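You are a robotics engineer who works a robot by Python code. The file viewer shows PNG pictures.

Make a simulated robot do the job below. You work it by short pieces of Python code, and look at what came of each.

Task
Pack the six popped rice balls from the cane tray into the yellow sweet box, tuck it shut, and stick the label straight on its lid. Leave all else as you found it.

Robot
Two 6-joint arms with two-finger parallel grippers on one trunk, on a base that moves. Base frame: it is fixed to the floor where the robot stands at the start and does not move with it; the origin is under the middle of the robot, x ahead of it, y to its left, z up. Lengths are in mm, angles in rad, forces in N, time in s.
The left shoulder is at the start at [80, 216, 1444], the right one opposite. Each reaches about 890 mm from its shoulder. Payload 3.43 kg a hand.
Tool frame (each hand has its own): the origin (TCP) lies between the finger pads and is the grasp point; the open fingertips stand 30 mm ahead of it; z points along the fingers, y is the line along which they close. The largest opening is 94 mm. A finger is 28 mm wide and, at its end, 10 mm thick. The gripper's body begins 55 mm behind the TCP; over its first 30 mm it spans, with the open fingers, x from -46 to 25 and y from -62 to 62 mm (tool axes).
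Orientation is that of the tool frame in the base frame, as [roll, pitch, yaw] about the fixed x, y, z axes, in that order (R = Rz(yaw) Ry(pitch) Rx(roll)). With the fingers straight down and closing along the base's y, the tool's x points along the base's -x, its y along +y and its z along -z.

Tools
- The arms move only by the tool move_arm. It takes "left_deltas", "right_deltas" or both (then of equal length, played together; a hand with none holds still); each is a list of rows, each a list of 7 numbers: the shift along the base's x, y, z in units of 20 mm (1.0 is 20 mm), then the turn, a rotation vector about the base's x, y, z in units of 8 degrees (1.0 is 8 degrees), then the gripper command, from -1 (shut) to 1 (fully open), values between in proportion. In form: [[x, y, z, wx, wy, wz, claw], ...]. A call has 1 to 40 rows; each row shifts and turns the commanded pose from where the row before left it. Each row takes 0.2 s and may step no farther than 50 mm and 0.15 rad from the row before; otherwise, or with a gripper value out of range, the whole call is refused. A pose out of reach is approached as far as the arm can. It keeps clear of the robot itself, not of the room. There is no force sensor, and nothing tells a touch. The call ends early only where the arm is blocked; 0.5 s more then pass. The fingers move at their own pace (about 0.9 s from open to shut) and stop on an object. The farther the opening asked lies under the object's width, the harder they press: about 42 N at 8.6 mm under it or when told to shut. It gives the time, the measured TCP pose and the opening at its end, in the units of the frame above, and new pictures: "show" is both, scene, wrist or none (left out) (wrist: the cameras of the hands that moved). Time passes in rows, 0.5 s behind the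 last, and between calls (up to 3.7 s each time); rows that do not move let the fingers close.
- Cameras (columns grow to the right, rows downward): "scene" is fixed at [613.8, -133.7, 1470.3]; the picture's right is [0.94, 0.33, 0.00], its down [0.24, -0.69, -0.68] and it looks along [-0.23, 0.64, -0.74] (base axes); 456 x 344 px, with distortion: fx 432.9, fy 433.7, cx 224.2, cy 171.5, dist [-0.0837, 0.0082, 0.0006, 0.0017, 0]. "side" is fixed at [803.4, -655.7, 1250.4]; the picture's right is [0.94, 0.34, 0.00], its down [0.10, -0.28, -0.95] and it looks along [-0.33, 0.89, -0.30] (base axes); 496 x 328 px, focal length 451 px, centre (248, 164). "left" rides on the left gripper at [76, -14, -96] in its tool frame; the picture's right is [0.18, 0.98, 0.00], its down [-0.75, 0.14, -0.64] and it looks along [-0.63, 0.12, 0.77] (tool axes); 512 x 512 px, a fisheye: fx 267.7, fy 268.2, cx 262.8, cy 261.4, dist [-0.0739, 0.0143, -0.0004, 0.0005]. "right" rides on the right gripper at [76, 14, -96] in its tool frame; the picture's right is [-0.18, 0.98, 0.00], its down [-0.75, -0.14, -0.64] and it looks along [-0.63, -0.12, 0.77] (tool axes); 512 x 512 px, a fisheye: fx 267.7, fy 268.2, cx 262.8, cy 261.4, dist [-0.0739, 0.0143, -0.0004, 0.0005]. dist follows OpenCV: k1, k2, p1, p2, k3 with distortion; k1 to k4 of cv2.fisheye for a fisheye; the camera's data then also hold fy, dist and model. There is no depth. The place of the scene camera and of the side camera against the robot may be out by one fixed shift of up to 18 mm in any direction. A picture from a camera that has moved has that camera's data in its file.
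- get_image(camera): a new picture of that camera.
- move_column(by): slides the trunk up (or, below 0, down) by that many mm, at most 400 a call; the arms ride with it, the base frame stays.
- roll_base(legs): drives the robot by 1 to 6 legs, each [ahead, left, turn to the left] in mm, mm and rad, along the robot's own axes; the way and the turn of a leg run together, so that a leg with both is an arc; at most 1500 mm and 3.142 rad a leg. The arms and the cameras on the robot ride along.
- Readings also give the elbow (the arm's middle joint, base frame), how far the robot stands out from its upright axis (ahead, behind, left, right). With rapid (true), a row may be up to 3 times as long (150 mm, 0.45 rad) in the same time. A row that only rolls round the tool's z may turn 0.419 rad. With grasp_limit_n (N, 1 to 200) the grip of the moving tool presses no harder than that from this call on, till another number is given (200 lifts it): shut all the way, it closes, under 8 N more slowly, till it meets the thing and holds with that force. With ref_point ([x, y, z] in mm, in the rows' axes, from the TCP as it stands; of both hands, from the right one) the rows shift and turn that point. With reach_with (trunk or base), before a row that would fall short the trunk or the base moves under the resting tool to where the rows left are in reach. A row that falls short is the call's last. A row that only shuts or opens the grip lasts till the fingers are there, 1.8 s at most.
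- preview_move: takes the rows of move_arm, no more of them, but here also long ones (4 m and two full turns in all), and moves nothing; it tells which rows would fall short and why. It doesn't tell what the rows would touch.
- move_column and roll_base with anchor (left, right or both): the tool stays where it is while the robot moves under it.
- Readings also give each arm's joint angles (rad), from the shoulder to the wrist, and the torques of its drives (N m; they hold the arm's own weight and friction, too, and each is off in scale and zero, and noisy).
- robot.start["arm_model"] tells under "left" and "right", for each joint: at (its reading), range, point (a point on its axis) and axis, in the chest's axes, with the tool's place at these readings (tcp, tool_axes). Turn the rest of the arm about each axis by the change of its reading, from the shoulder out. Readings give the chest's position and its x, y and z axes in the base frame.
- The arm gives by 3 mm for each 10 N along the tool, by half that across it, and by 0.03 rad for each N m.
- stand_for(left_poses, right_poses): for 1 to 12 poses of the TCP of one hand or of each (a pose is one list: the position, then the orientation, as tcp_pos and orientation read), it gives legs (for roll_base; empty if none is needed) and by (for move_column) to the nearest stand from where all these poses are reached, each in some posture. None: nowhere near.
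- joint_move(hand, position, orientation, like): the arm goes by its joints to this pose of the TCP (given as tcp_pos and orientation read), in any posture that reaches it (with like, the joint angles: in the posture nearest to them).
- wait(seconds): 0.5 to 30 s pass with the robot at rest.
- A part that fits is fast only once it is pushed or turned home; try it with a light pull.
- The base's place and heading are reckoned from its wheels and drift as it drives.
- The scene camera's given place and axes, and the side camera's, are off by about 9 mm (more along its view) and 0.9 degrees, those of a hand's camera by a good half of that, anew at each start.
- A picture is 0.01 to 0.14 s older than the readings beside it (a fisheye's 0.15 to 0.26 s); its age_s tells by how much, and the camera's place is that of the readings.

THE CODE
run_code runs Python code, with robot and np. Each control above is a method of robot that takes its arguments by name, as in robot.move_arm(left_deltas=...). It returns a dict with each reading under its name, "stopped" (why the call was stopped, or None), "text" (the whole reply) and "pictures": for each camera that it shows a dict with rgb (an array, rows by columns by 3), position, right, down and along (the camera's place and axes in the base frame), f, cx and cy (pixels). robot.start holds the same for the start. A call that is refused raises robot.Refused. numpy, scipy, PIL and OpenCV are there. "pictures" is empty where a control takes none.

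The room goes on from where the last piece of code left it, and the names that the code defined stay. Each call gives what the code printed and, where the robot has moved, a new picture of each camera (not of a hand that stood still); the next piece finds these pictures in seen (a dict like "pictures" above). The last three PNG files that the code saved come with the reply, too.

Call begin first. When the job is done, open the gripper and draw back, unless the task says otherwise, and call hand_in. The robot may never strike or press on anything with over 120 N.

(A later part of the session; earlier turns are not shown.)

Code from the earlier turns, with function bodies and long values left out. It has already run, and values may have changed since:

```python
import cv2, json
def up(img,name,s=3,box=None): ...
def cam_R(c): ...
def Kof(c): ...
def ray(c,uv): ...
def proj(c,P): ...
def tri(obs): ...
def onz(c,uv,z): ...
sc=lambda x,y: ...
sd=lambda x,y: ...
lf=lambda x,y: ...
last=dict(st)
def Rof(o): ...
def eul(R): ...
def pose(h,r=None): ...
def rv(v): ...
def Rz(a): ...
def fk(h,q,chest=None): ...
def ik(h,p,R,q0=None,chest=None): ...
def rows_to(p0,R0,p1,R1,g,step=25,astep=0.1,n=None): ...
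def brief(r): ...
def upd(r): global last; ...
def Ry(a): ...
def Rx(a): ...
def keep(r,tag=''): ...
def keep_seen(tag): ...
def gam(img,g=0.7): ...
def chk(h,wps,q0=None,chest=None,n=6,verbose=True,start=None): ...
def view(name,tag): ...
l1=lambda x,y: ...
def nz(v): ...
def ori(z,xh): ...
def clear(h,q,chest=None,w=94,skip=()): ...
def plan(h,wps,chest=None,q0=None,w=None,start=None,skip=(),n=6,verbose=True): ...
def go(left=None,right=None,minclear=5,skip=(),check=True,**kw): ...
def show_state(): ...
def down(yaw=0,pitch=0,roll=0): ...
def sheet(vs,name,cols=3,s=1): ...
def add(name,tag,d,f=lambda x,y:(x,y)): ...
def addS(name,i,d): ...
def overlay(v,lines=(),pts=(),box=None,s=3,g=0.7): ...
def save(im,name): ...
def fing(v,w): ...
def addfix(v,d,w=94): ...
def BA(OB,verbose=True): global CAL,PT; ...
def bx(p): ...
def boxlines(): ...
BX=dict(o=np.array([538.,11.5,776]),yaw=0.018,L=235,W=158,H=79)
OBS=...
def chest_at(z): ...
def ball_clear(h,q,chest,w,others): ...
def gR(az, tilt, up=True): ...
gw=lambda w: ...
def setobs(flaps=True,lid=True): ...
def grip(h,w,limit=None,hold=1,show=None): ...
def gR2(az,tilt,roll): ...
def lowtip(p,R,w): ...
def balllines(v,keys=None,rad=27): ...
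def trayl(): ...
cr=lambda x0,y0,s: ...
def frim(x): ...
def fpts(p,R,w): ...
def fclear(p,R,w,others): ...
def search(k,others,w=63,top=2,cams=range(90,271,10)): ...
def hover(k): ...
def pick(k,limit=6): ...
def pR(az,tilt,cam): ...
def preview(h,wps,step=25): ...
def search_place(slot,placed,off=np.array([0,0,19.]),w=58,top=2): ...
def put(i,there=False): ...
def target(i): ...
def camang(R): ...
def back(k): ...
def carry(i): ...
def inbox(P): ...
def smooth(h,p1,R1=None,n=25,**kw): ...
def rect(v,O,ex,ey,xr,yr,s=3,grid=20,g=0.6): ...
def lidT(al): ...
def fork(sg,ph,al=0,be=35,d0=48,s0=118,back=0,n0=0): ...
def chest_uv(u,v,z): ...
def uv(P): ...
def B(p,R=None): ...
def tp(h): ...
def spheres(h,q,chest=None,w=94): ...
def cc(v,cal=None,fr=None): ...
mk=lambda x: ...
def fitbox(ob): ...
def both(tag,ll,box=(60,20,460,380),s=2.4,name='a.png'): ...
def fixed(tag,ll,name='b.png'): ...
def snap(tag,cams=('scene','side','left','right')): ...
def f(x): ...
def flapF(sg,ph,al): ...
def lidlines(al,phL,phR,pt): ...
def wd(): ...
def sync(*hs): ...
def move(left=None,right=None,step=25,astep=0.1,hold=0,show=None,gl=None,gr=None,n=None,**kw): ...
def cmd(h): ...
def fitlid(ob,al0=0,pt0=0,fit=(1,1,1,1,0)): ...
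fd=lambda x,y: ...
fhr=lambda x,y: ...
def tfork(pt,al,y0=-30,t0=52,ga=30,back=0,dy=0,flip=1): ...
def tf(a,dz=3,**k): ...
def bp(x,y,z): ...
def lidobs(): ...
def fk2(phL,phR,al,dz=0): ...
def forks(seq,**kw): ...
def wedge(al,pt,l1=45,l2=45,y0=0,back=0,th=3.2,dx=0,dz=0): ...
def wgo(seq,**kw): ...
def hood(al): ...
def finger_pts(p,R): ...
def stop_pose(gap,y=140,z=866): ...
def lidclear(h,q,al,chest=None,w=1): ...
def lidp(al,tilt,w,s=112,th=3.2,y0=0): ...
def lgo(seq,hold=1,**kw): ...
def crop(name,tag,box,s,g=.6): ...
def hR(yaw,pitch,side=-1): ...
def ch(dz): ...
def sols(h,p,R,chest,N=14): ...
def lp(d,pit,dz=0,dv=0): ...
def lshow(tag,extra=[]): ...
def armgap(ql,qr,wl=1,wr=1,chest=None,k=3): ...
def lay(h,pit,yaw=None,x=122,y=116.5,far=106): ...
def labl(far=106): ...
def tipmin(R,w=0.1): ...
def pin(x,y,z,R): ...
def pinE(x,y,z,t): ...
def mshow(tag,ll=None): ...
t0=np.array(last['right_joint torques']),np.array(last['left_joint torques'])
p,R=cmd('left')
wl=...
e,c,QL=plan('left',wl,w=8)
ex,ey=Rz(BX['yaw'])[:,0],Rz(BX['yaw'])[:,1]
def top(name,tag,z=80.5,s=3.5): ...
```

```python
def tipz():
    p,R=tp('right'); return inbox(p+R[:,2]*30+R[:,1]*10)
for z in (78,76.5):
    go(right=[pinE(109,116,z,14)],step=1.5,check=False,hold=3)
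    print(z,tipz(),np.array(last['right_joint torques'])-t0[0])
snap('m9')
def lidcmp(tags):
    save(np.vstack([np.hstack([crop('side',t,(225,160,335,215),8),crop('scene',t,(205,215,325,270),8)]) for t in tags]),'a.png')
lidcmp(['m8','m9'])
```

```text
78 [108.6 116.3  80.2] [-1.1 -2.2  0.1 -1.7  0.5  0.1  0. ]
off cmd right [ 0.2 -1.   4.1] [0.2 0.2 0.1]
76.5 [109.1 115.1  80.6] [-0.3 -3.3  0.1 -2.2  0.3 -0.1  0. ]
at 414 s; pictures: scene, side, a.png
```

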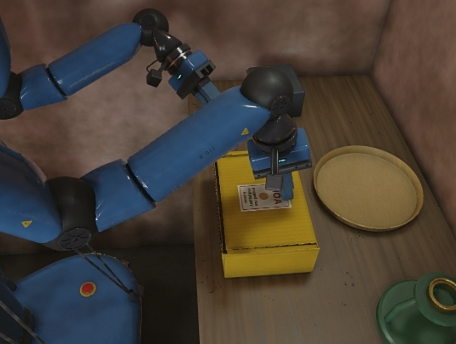

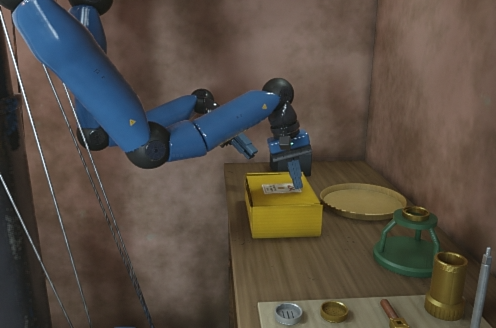

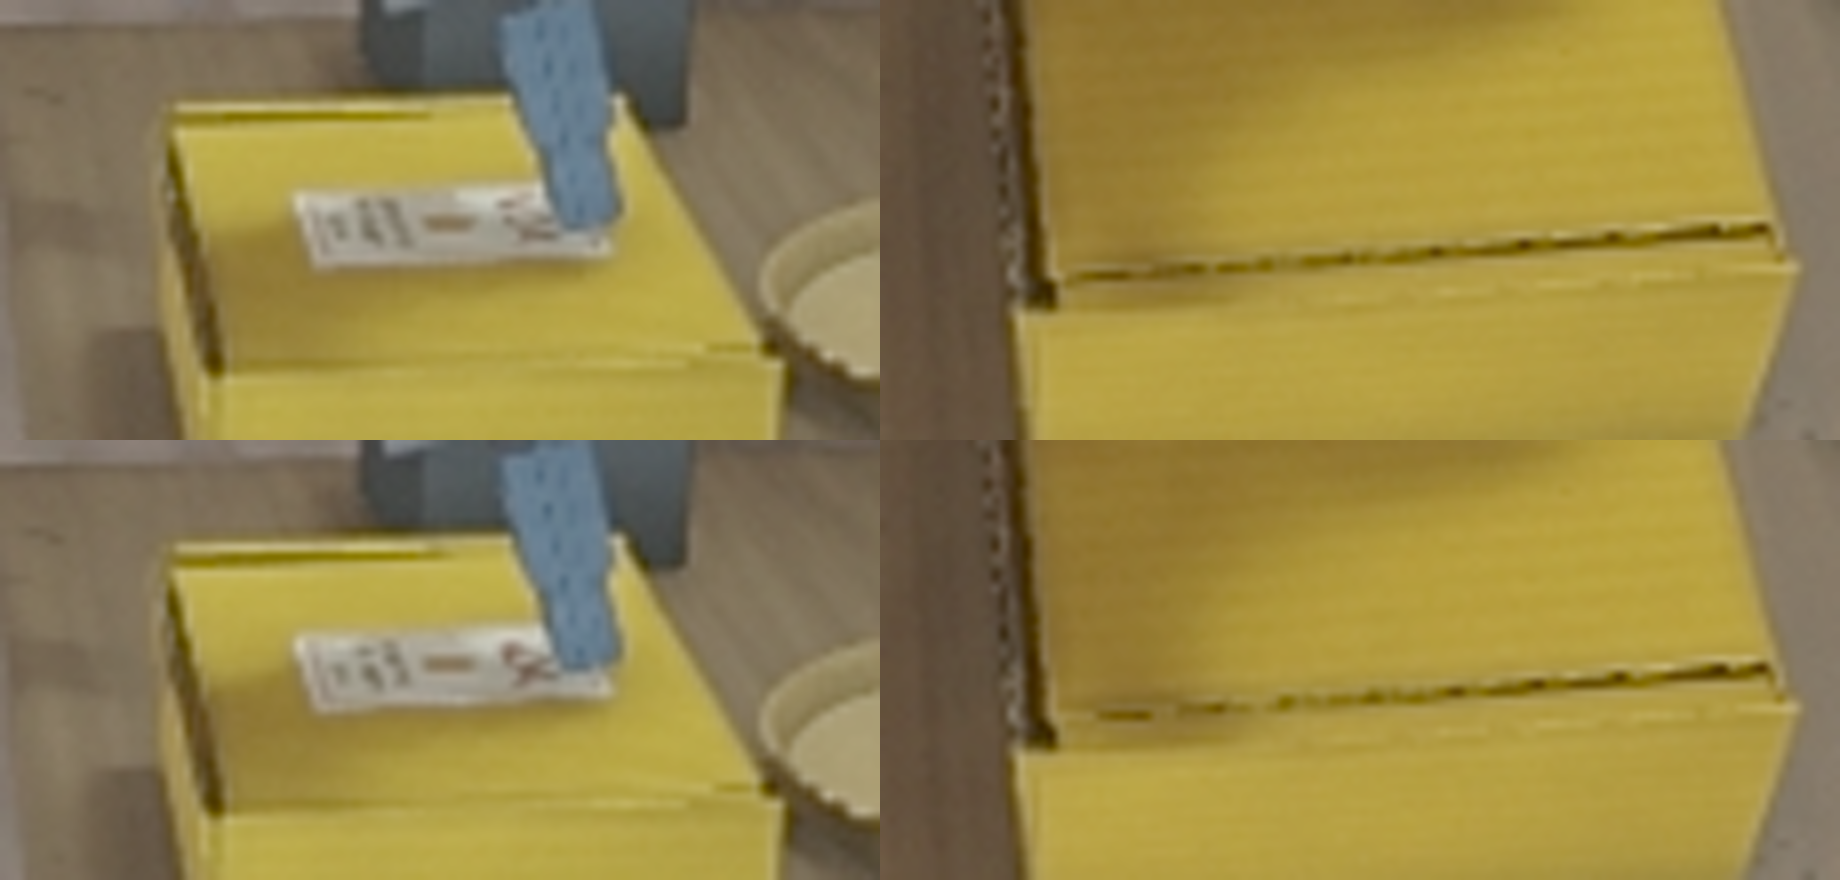

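```python
for z in (75,73.5):
    go(right=[pinE(109,116,z,14)],step=1.5,check=False,hold=3)
    print(z,tipz(),np.array(last['right_joint torques'])-t0[0])
snap('n0',('side','scene'))
go(right=[pinE(109,116,90,14),pinE(76,116,90,10),pinE(76,116,83,10)],step=8,check=False,hold=1)
t1=np.array(last['right_joint torques']); print(tipz())
snap('n1',('side','scene'))
for z in (80,78,76,74):
    go(right=[pinE(76,116,z,10)],step=1.5,check=False,hold=2)
    print(z,tipz(),np.array(last['right_joint torques'])-t1)
snap('n2')
lidcmp(['n0','n1','n2'])
```

```text
off cmd right [ 0.1 -1.   5.5] [ 0.2 -0.1  0.1]
75 [109.2 115.1  80.5] [-1.5 -4.4  0.1 -2.5  0.8 -0.2  0.1]
off cmd right [ 0.  -0.9  6.8] [ 0.2 -0.2  0.1]
73.5 [109.1 115.1  80.3] [-1.9 -5.6  0.1 -3.5  1.1 -0.3  0.1]
[ 75.8 115.9  83.2]
80 [ 76.7 117.9  80.9] [-0.1 -0.6  0.  -0.6  0.1 -0.1 -0. ]
off cmd right [0.5 1.8 2.7] [ 0.1 -0.2  0.1]
78 [ 76.6 117.8  80.7] [-0.7 -2.3  0.  -1.2  0.3 -0.3  0. ]
off cmd right [0.4 1.7 4.4] [ 0.2 -0.3  0.1]
76 [ 76.5 117.8  80.4] [-0.1 -3.8  0.  -2.2  0.2 -0.5 -0. ]
off cmd right [-0.   1.1  4.5] [ 0.3 -0.3  0.2]
74 [ 76.2 117.3  78.5] [ 0.4 -4.3  0.1 -3.  -0.  -0.3  0. ]
at 421 s; pictures: scene, right, side, a.png
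```

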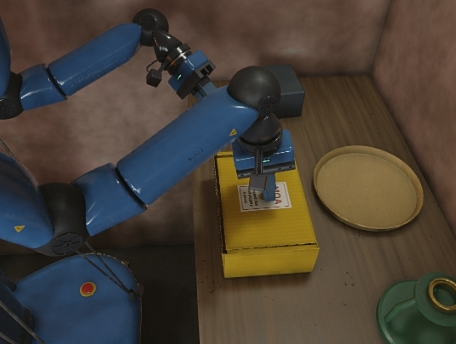

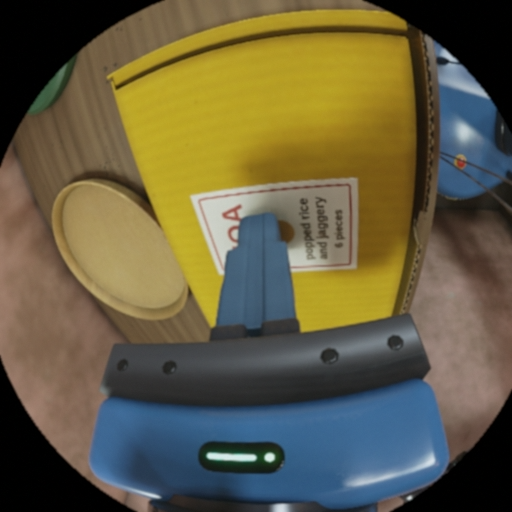

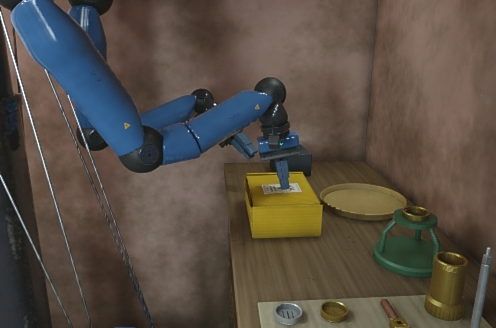

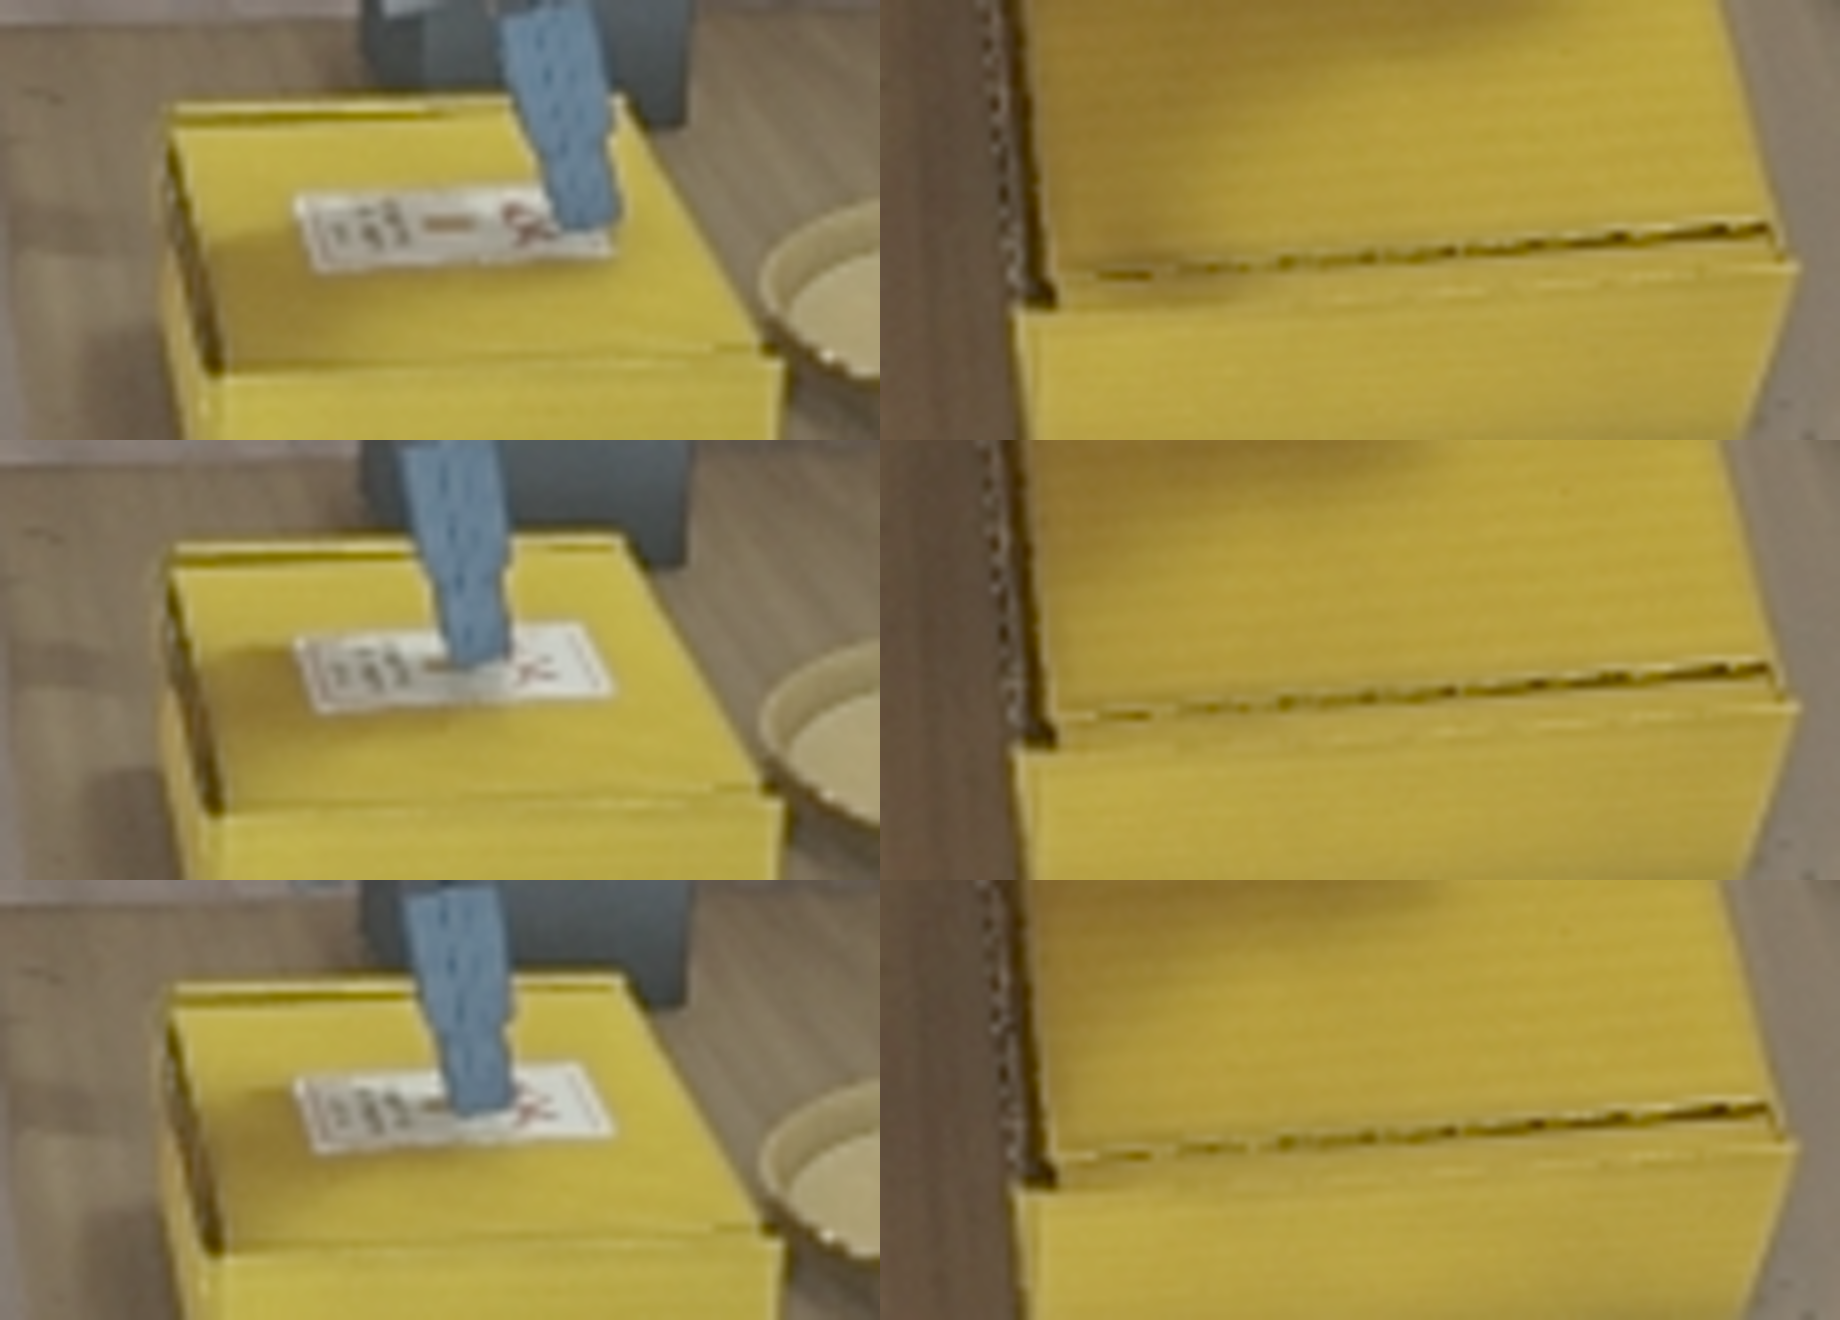

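```python
go(right=[pinE(76,116,71.5,10)],step=1.5,check=False,hold=5)
print('mid',tipz(),np.array(last['right_joint torques'])-t1)
cur=(76,116)
def dab(x,y,depth=7.0):
    global cur
    zs=80.6-(110-x)*0.025
    go(right=[pinE(*cur,89,10),pinE(x,y,89,10),pinE(x,y,zs+3,10)],step=10,check=False,hold=0)
    tt=np.array(last['right_joint torques'])
    go(right=[pinE(x,y,zs-depth,10)],step=2,check=False,hold=4); cur=(x,y)
    print((x,y),tipz(),np.array(last['right_joint torques'])-tt)
plan('right',[pinE(x,y,89,10) for x,y in((42,116),(42,131),(42,101),(108,101),(108,131))],w=1)
dab(42,116)
snap('n3')
lidcmp(['n2','n3'])
```

```text
off cmd right [-0.1  1.3  6.9] [ 0.2 -0.3 -0. ]
mid [ 76.1 117.4  78.4] [-1.2 -6.3 -0.  -4.   0.7 -0.3  0. ]
right 0 [-0.48, 0.35, 0.0, 1.7, -0.08, -1.89, -1.13] [('finger/top', -1), ('finger/bfront', 40), ('finger/bback', 57)]
right 1 [-0.5, 0.36, 0.0, 1.67, -0.09, -1.88, -1.1] [('finger/top', 8), ('finger/bfront', 40), ('finger/bL', 78)]
right 2 [-0.45, 0.33, 0.0, 1.72, -0.08, -1.89, -1.16] [('finger/top', 8), ('finger/bfront', 40), ('finger/bR', 75)]
right 3 [-0.39, 0.49, 0.0, 1.47, -0.07, -1.8, -1.2] [('finger/top', 8), ('finger/bback', 25), ('finger/bfront', 51)]
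right 4 [-0.44, 0.52, 0.0, 1.41, -0.08, -1.78, -1.15] [('finger/top', 8), ('finger/bback', 25), ('finger/bL', 77)]
ik err 0.0
off cmd right [-0.4  0.8  6.5] [ 0.1 -0.2  0.1]
(42, 116) [ 41.8 116.8  78.4] [-0.7 -3.7 -0.1 -3.   0.4 -0.1  0. ]
at 427 s; pictures: scene, right, side, a.png
```

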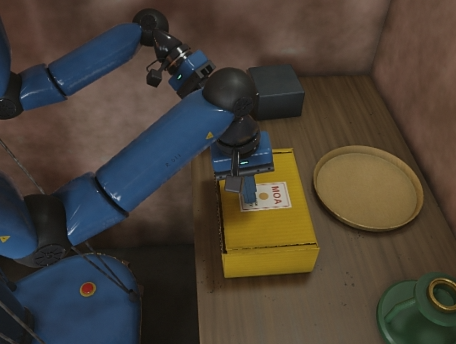

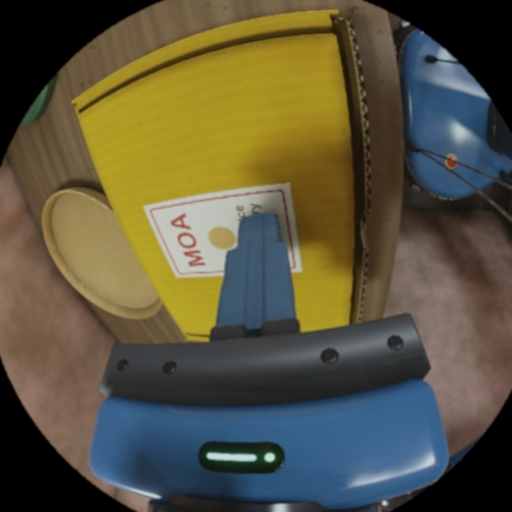

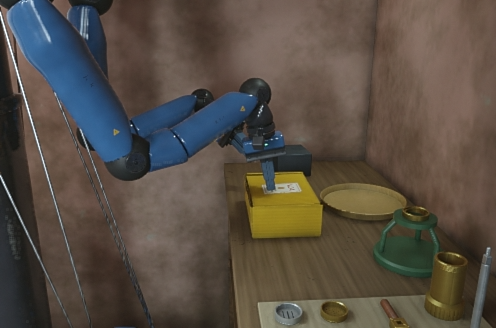

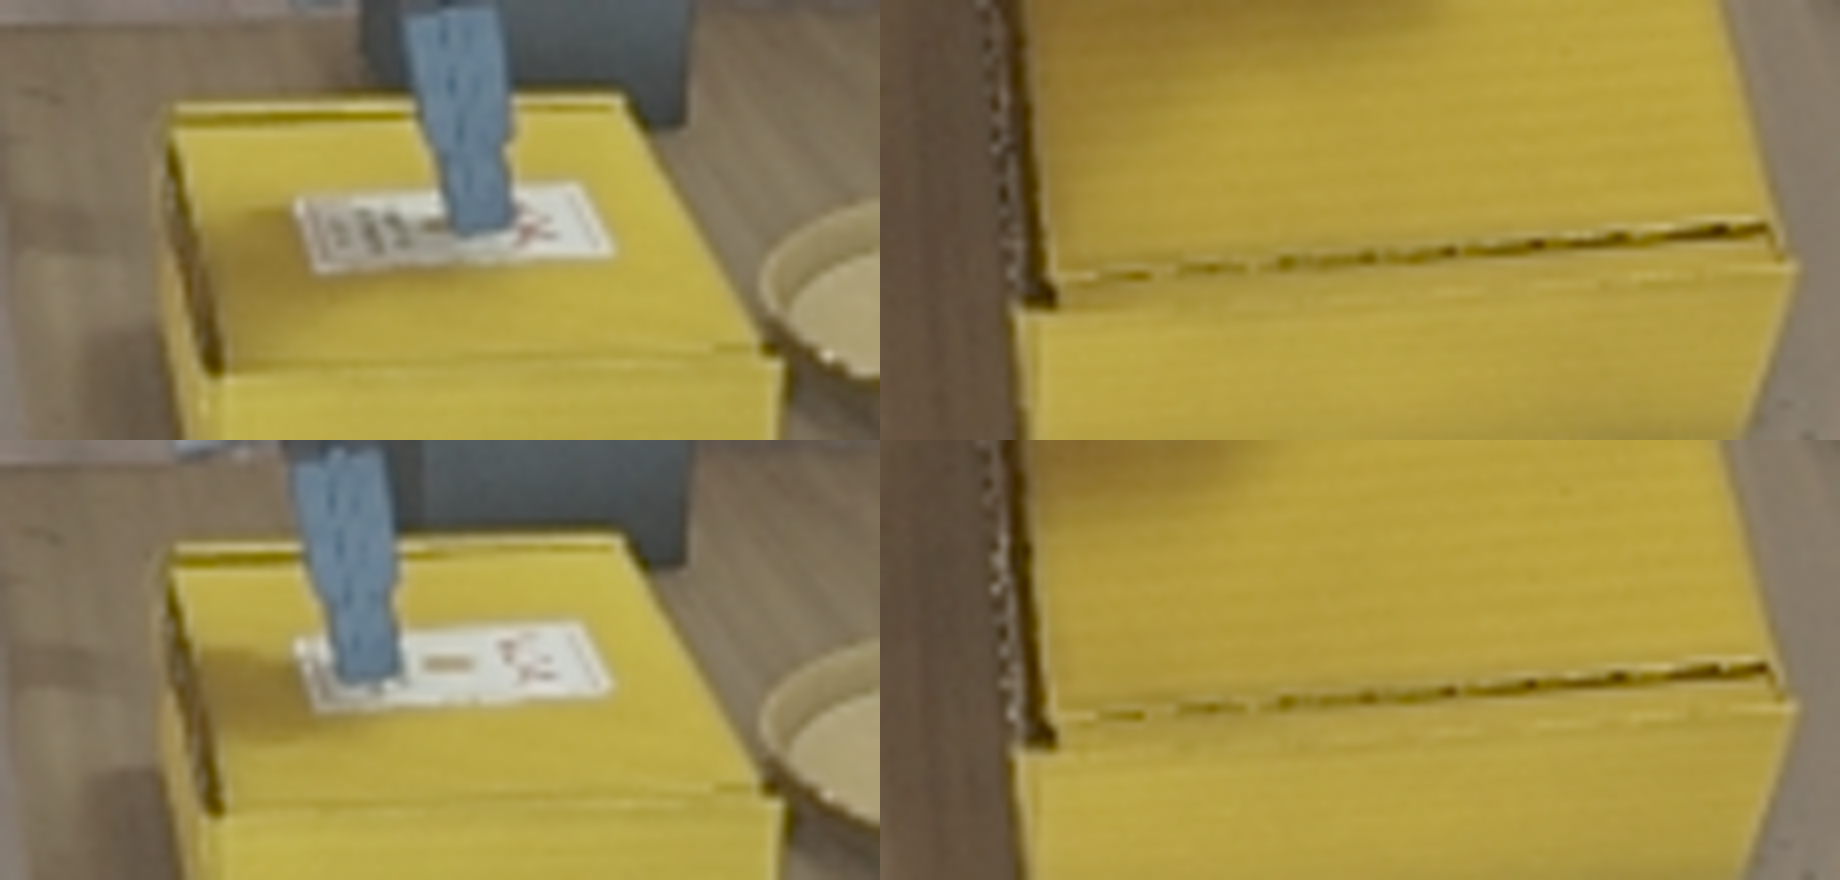

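```python
for xy in ((40,131),(40,103),(76,103),(112,103),(112,131),(76,131)): dab(*xy)
go(right=[pinE(*cur,92,10),pinE(100,175,125,14)],step=15,check=False,hold=1)
show_state()
snap('n4')
save(np.hstack([top('right','n4',z=80),top('scene','n4',z=80)]),'a.png')
```

```text
off cmd right [1.5 0.2 6.7] [ 0.1 -0.2  0.1]
(40, 131) [ 41.6 131.2  78.5] [-0.7 -4.2 -0.  -3.4  0.4 -0.   0. ]
off cmd right [0.1 1.  5.1] [ 0.2 -0.4 -0.1]
(40, 103) [ 40.4 104.1  76.9] [-0.9 -5.1 -0.1 -3.3  0.8 -0.5  0. ]
off cmd right [-0.2  1.8  6.5] [ 0.1 -0.2  0.1]
(76, 103) [ 76.  104.8  79.2] [-0.3 -4.9  0.1 -3.3  0.5 -0.1 -0. ]
off cmd right [-0.3 -0.4  6. ] [ 0.1 -0.3  0.1]
(112, 103) [111.9 102.7  79.6] [-0.3 -4.3 -0.1 -3.4  0.5 -0.1 -0. ]
off cmd right [0.3 2.2 6.6] [ 0.2 -0.3  0.1]
(112, 131) [112.5 133.3  80.2] [-0.8 -4.8 -0.1 -3.3  0.3 -0.6  0. ]
off cmd right [1.  0.5 5.9] [ 0.2 -0.3  0.1]
(76, 131) [ 77.2 131.6  78.6] [-1.1 -5.  -0.  -3.1  0.6 -0.4  0. ]
left [547.  339.8 902.1] z [0.62, -0.53, -0.57] x [-0.65, -0.76, 0.0] w 7.8 q [0.35, -0.16, 0.0, 2.07, 0.82, -1.38, 0.58]
right [644.2 190.7 932.6] z [0.24, 0.01, -0.97] x [0.01, -1.0, -0.0] w 0.1 q [-0.54, 0.55, 0.0, 1.49, -0.12, -1.82, -1.08]
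chest [  68.7  132.  1312.6] t 449.3
at 449 s; pictures: scene, right, side, a.png
```

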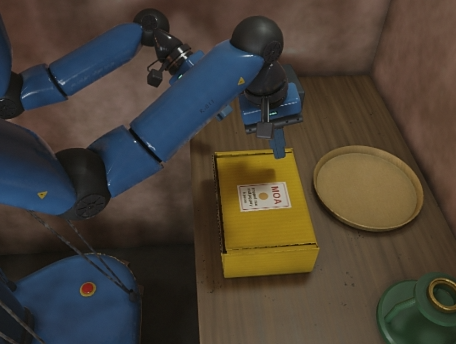

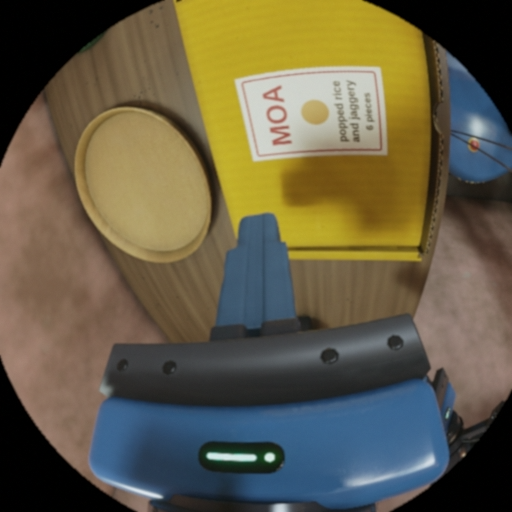

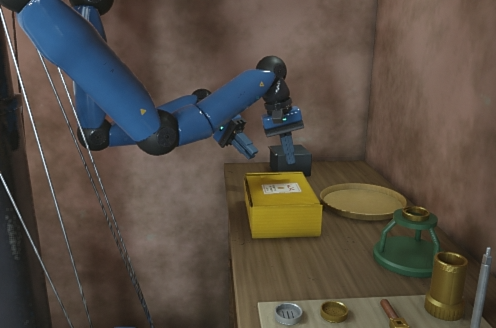

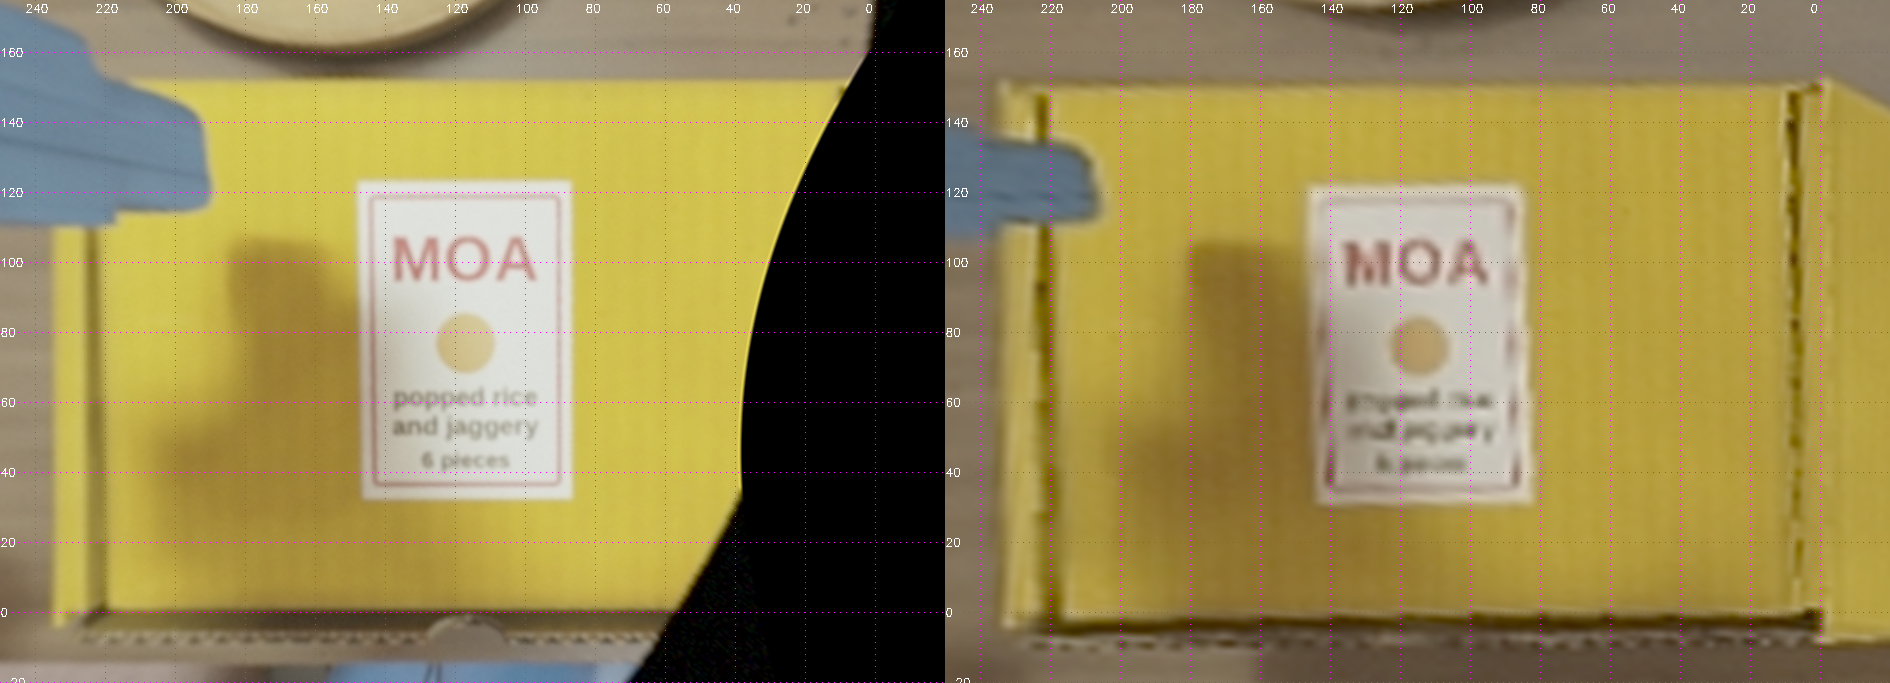

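```python
go(right=[pinE(76,112,92,10),pinE(76,112,83,10)],step=12,check=False,hold=0)
tt=np.array(last['right_joint torques'])
go(right=[pinE(76,112,77.5,10)],step=2,check=False,hold=2); print(tipz(),np.array(last['right_joint torques'])-tt)
snap('o0',('right','scene'))
go(right=[pinE(76,122,77.5,10)],step=2,check=False,hold=2); print(tipz(),np.array(last['right_joint torques'])-tt)
snap('o1',('right','scene'))
go(right=[pinE(76,122,92,10),pinE(100,175,125,14)],step=12,check=False,hold=1)
snap('o2')
save(np.vstack([np.hstack([top('right',t,z=80),top('scene',t,z=80)]) for t in('o1','o2')]),'a.png')
```

```text
off cmd right [ 1.4  0.3 -2.2] [ 0.4  0.2 -0. ]
[ 76.4 112.6  79.3] [-1.  -2.1 -0.  -1.2  0.3 -0.3  0. ]
[ 76.3 121.7  79.8] [-2.  -1.4  0.  -1.4  0.6  0.1  0.1]
at 456 s; pictures: scene, side, a.png
```

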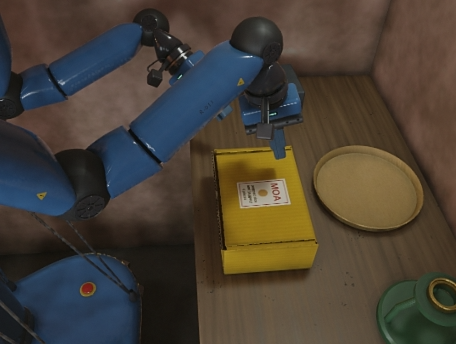

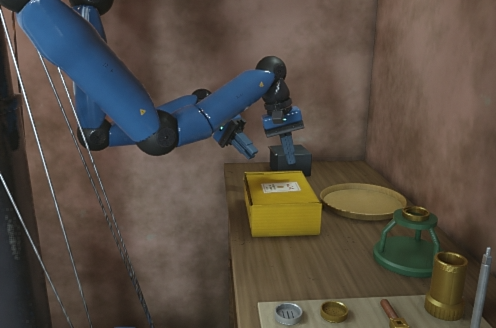

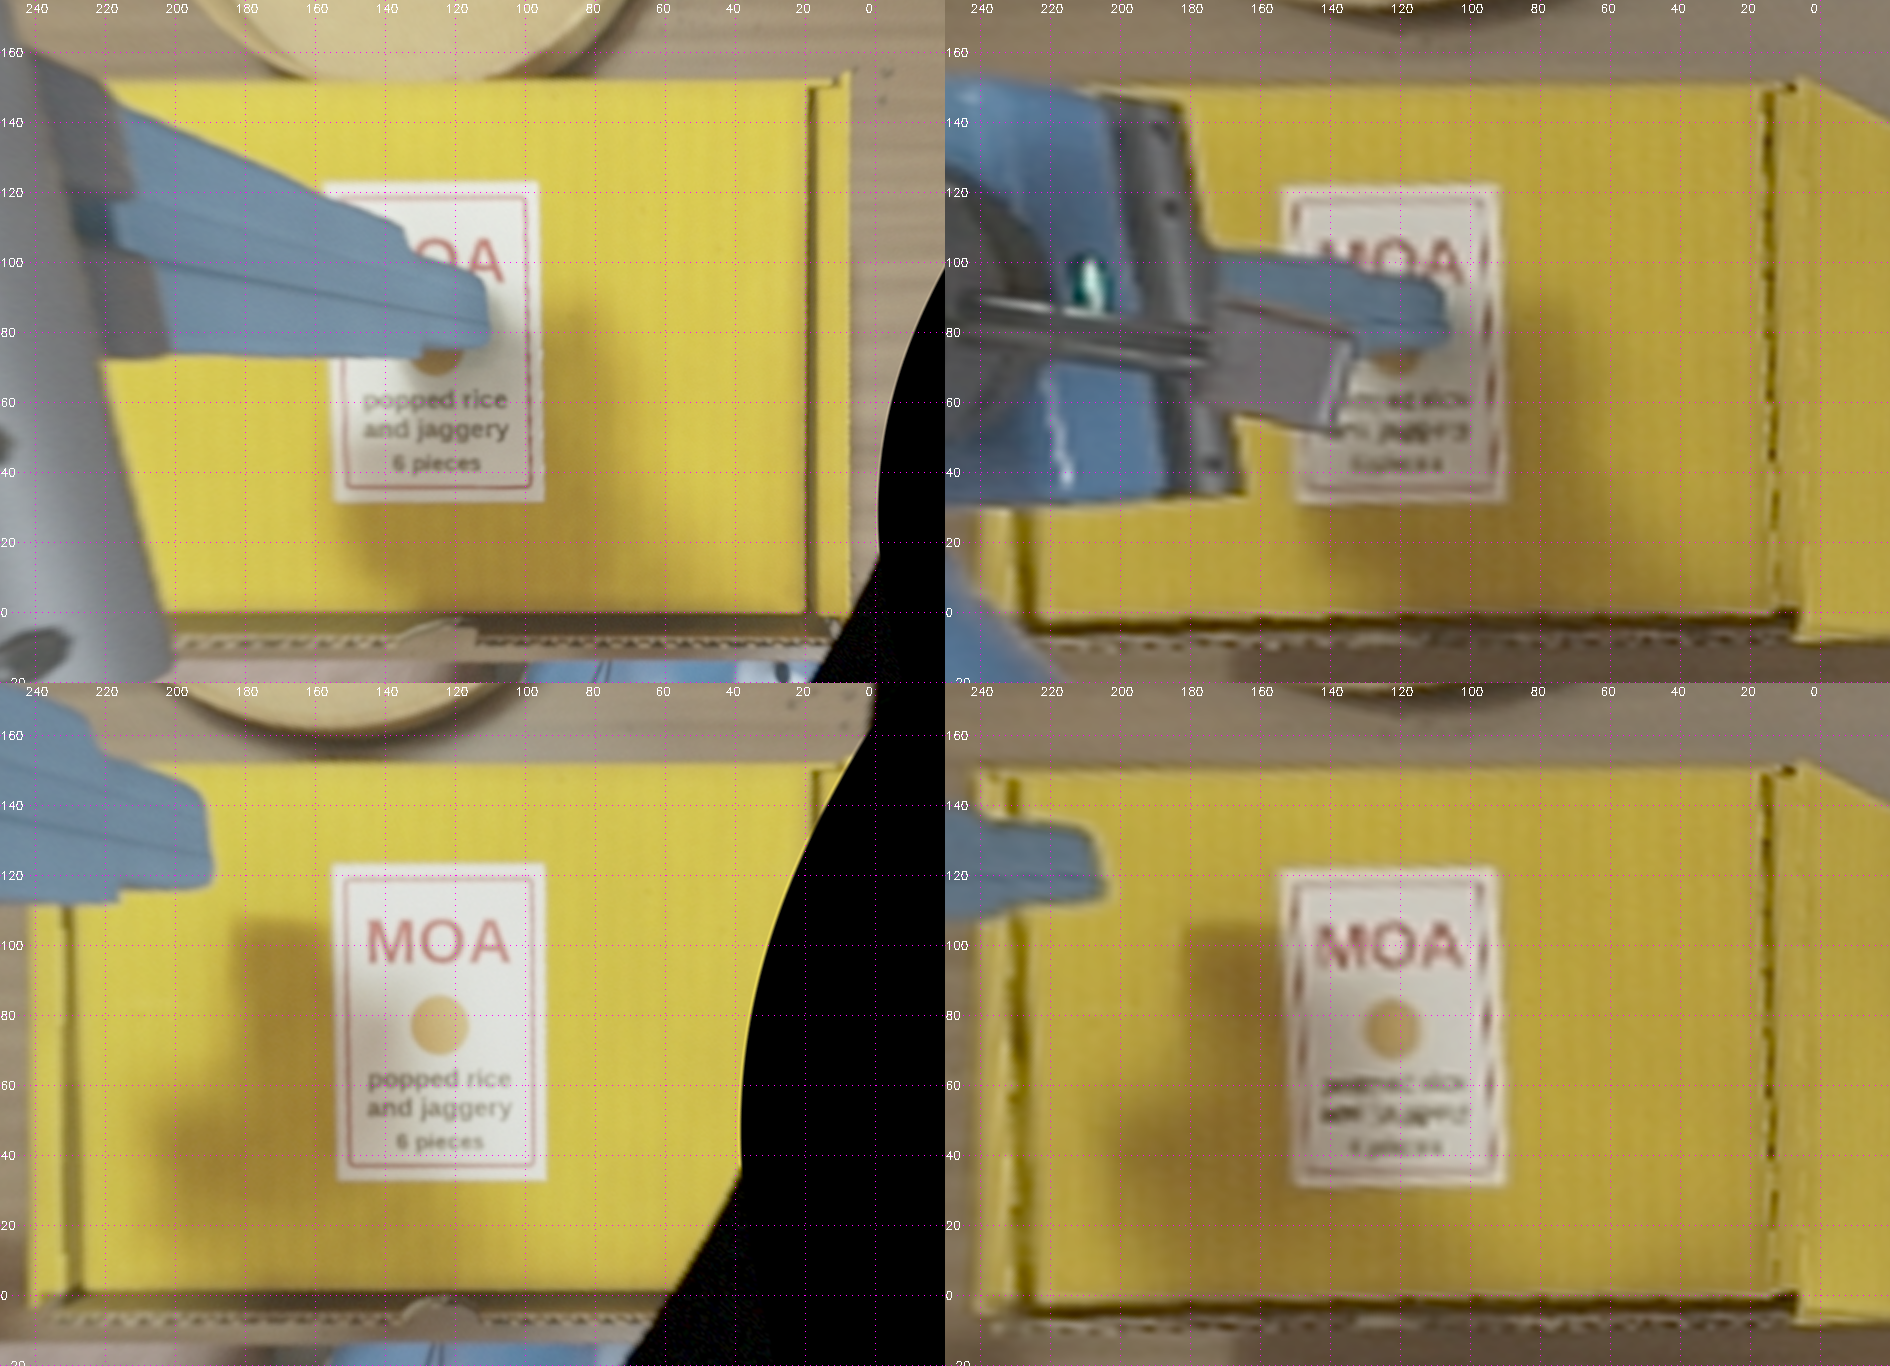

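```python
s0=robot.start['pictures']
def cr0(img,box,s,g=.6): return cv2.resize(gam(img,g)[box[1]:box[3],box[0]:box[2]],None,fx=s,fy=s,interpolation=cv2.INTER_CUBIC)
a=np.hstack([cr0(s0['side']['rgb'],(235,160,335,245),9),cr0(view('side','o2')['rgb'],(235,160,335,245),9)])
b=np.hstack([cr0(s0['scene']['rgb'],(210,215,310,285),9),cr0(view('scene','o2')['rgb'],(210,215,310,285),9)])
save(np.vstack([a,b]),'a.png')
```

```text
at 456 s; pictures: a.png
```

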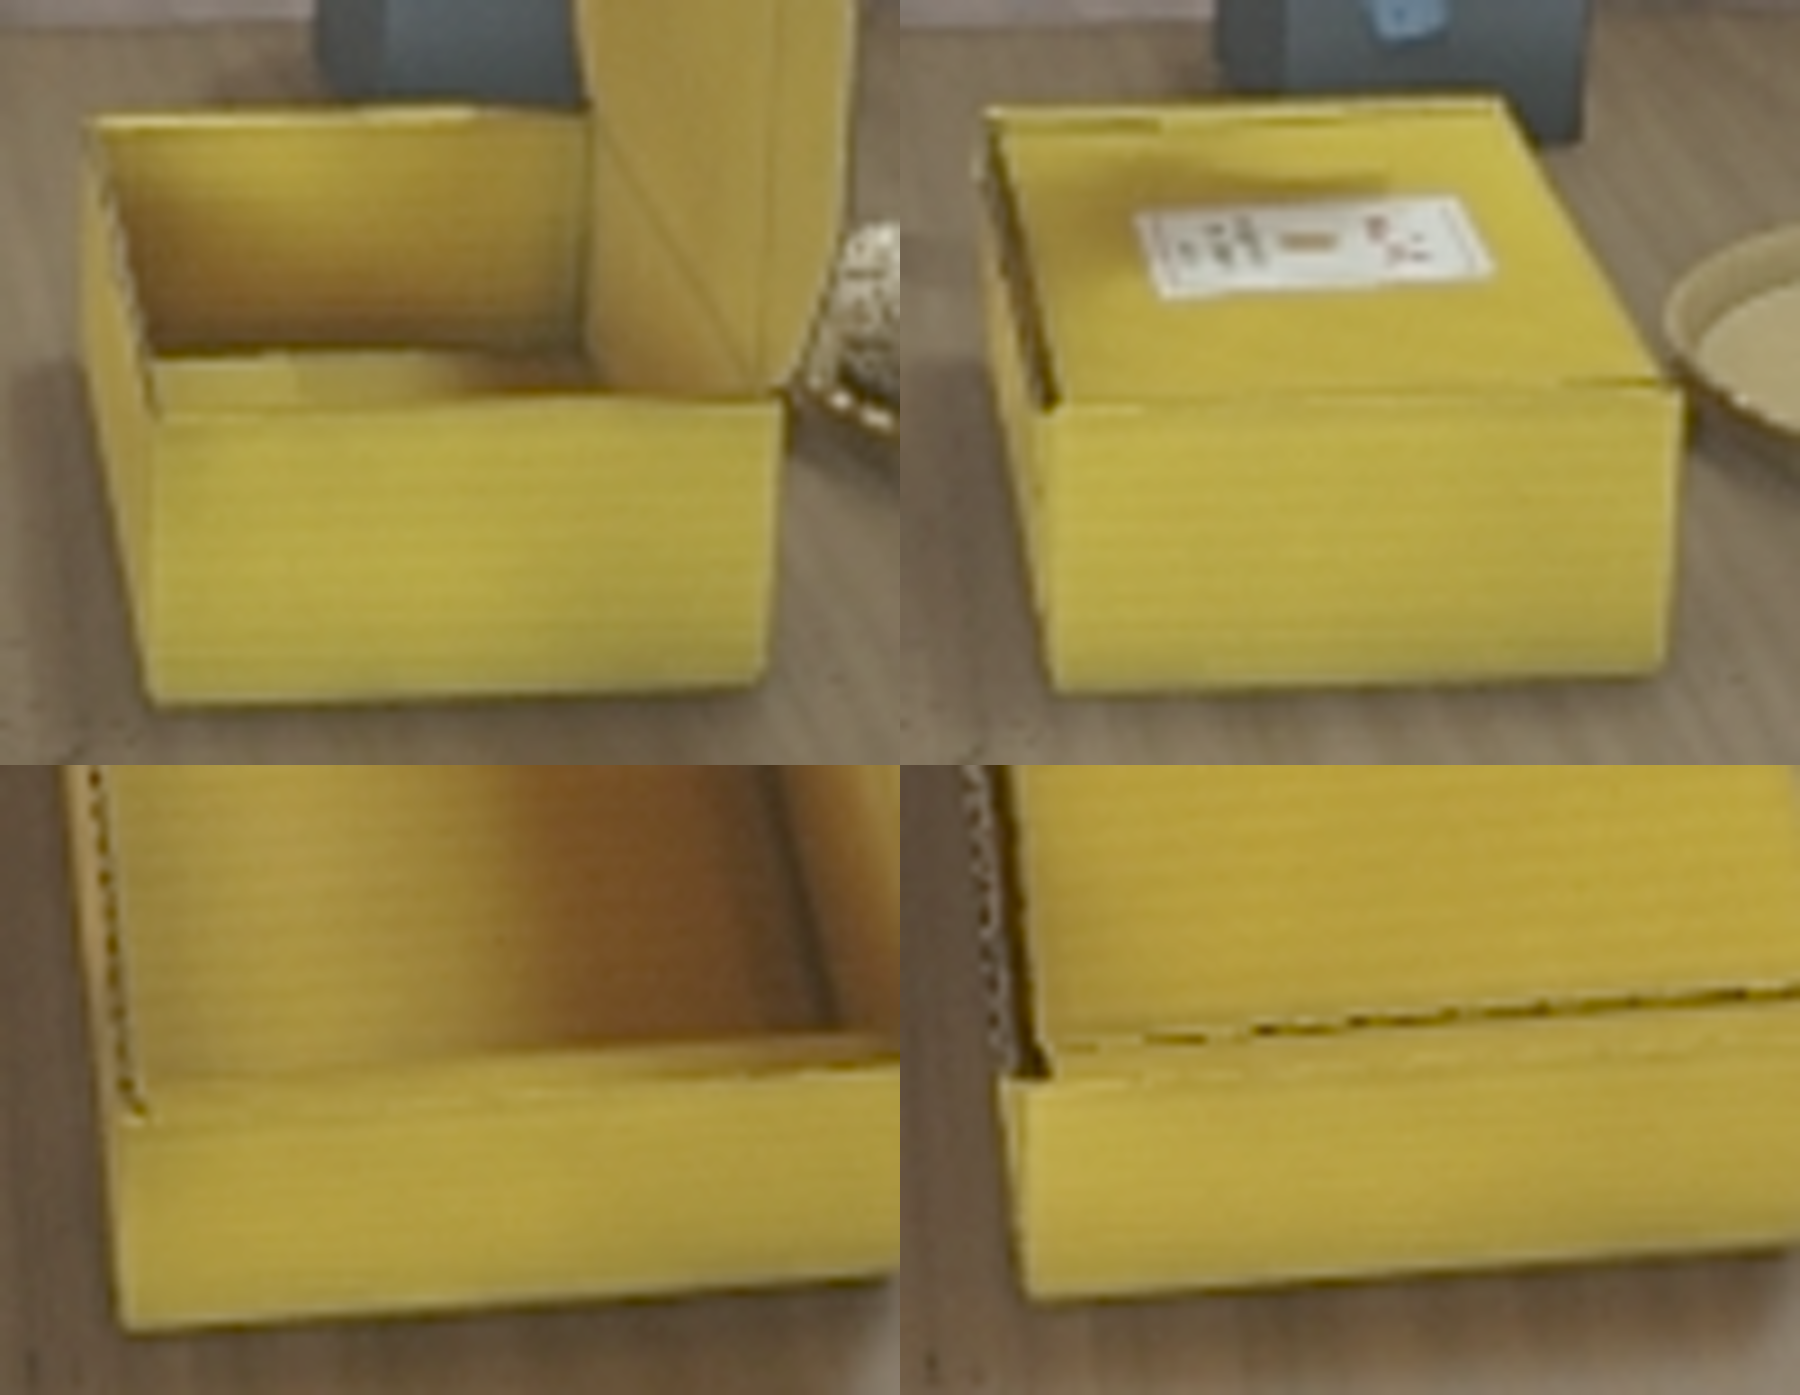

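```python
BX['o']=BX['o']+Rz(BX['yaw'])@np.array([0,7.5,0])
OBS['top']=(np.array([533,20,776.]),np.array([700,258,858.])); setobs(flaps=False,lid=False)
def push(x,y=150,z=70,pit=22):
    R=hR(BX['yaw'],np.radians(pit)); # upper tip edge leads
    return (bx((x,y,z))-R[:,2]*30+R[:,1]*10,R)
print(push(0)[1][:,1])
wl=[(np.array([490,320,900.]),hR(-0.25,np.radians(28))),push(-35,200,95,25),push(-22),push(-1)]
e,c,QL=plan('left',wl,w=1)
wr=[pinE(105,75,100,10),pinE(105,75,84,10)]
e,c,QR=plan('right',wr,w=1)
print([armgap(q,QR[-1],k=1) for q in QL[::2]])
```

```text
[-0.4 -0.  -0.9]
left 0 [0.09, -0.53, 0.0, 2.26, 0.47, -0.73, 1.03] [('finger/top', 55), ('finger/bL', 57), ('finger/bfront', 59)]
left 1 [-0.75, -0.46, 0.0, 2.11, -0.92, -0.89, 2.63] [('finger/top', 29), ('finger/bL', 36), ('finger/bfront', 36)]
left 2 [-0.88, -0.34, 0.0, 1.92, -1.08, -0.94, 2.83] [('finger/top', 15), ('finger/bfront', 22), ('finger/bL', 41)]
left 3 [-0.81, -0.3, 0.0, 1.89, -1.05, -0.89, 2.78] [('finger/top', -6), ('finger/bfront', 1), ('finger/table', 51)]
ik err 0.0
right 0 [-0.36, 0.47, 0.0, 1.55, -0.06, -1.85, -1.23] [('finger/top', 19), ('finger/bback', 38), ('finger/bR', 55)]
right 1 [-0.36, 0.45, 0.0, 1.52, -0.06, -1.81, -1.23] [('finger/top', 3), ('finger/bback', 29), ('finger/bR', 49)]
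ik err 0.0
[[('finger/body', 180)], [('finger/body', 179)], [('finger/body', 181)], [('cam/fore', 161)], [('cam/fore', 129)], [('cam/fore', 99)], [('cam/fore', 81)], [('cam/fore', 76)], [('cam/fore', 74)], [('cam/fore', 74)], [('cam/fore', 74)], [('cam/fore', 74)]]
at 456 s; pictures: none, as the robot has not moved
```

```python
go(right=wr,step=15,check=False)
go(left=wl[:3],gl=-1,step=20,astep=0.08,check=False,hold=0)
go(right=[pinE(105,75,73,10)],step=2,check=False,hold=1)
snap('p0')
tl=np.array(last['left_joint torques'])
for x in(-10,-5,-2):
    go(left=[push(x)],step=2,check=False,hold=1)
    p,R=tp('left'); print(x,inbox(p+R[:,2]*30-R[:,1]*10),np.array(last['left_joint torques'])-tl)
snap('p1')
def wallcmp(tags):
    save(np.vstack([np.hstack([crop('right',t,(300,10,470,210),3.2),crop('left',t,(230,60,430,260),3.2),crop('scene',t,(205,210,275,290),8)]) for t in tags]),'a.png')
wallcmp(['p0','p1'])
```

```text
off cmd left [ 0.8  0.2 -3.3] [ 0.1  0.1 -0.2]
off cmd right [-1.4  0.   6.9] [ 0.4 -0.3  0.2]
-10 [ -9.7 150.5  68.7] [ 0.2  0.9 -0.1  0.   0.2  0.1  0. ]
-5 [ -6.  149.9  67.8] [ 0.4  2.6 -0.   0.7 -0.2  0.4 -0. ]
off cmd left [-2.  -0.2 -4. ] [ 0.1  0.1 -0.1]
-2 [ -4.  149.7  66. ] [-0.3  3.6  0.1  0.7 -0.1  0.7  0. ]
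at 467 s; pictures: scene, right, left, side, a.png
```

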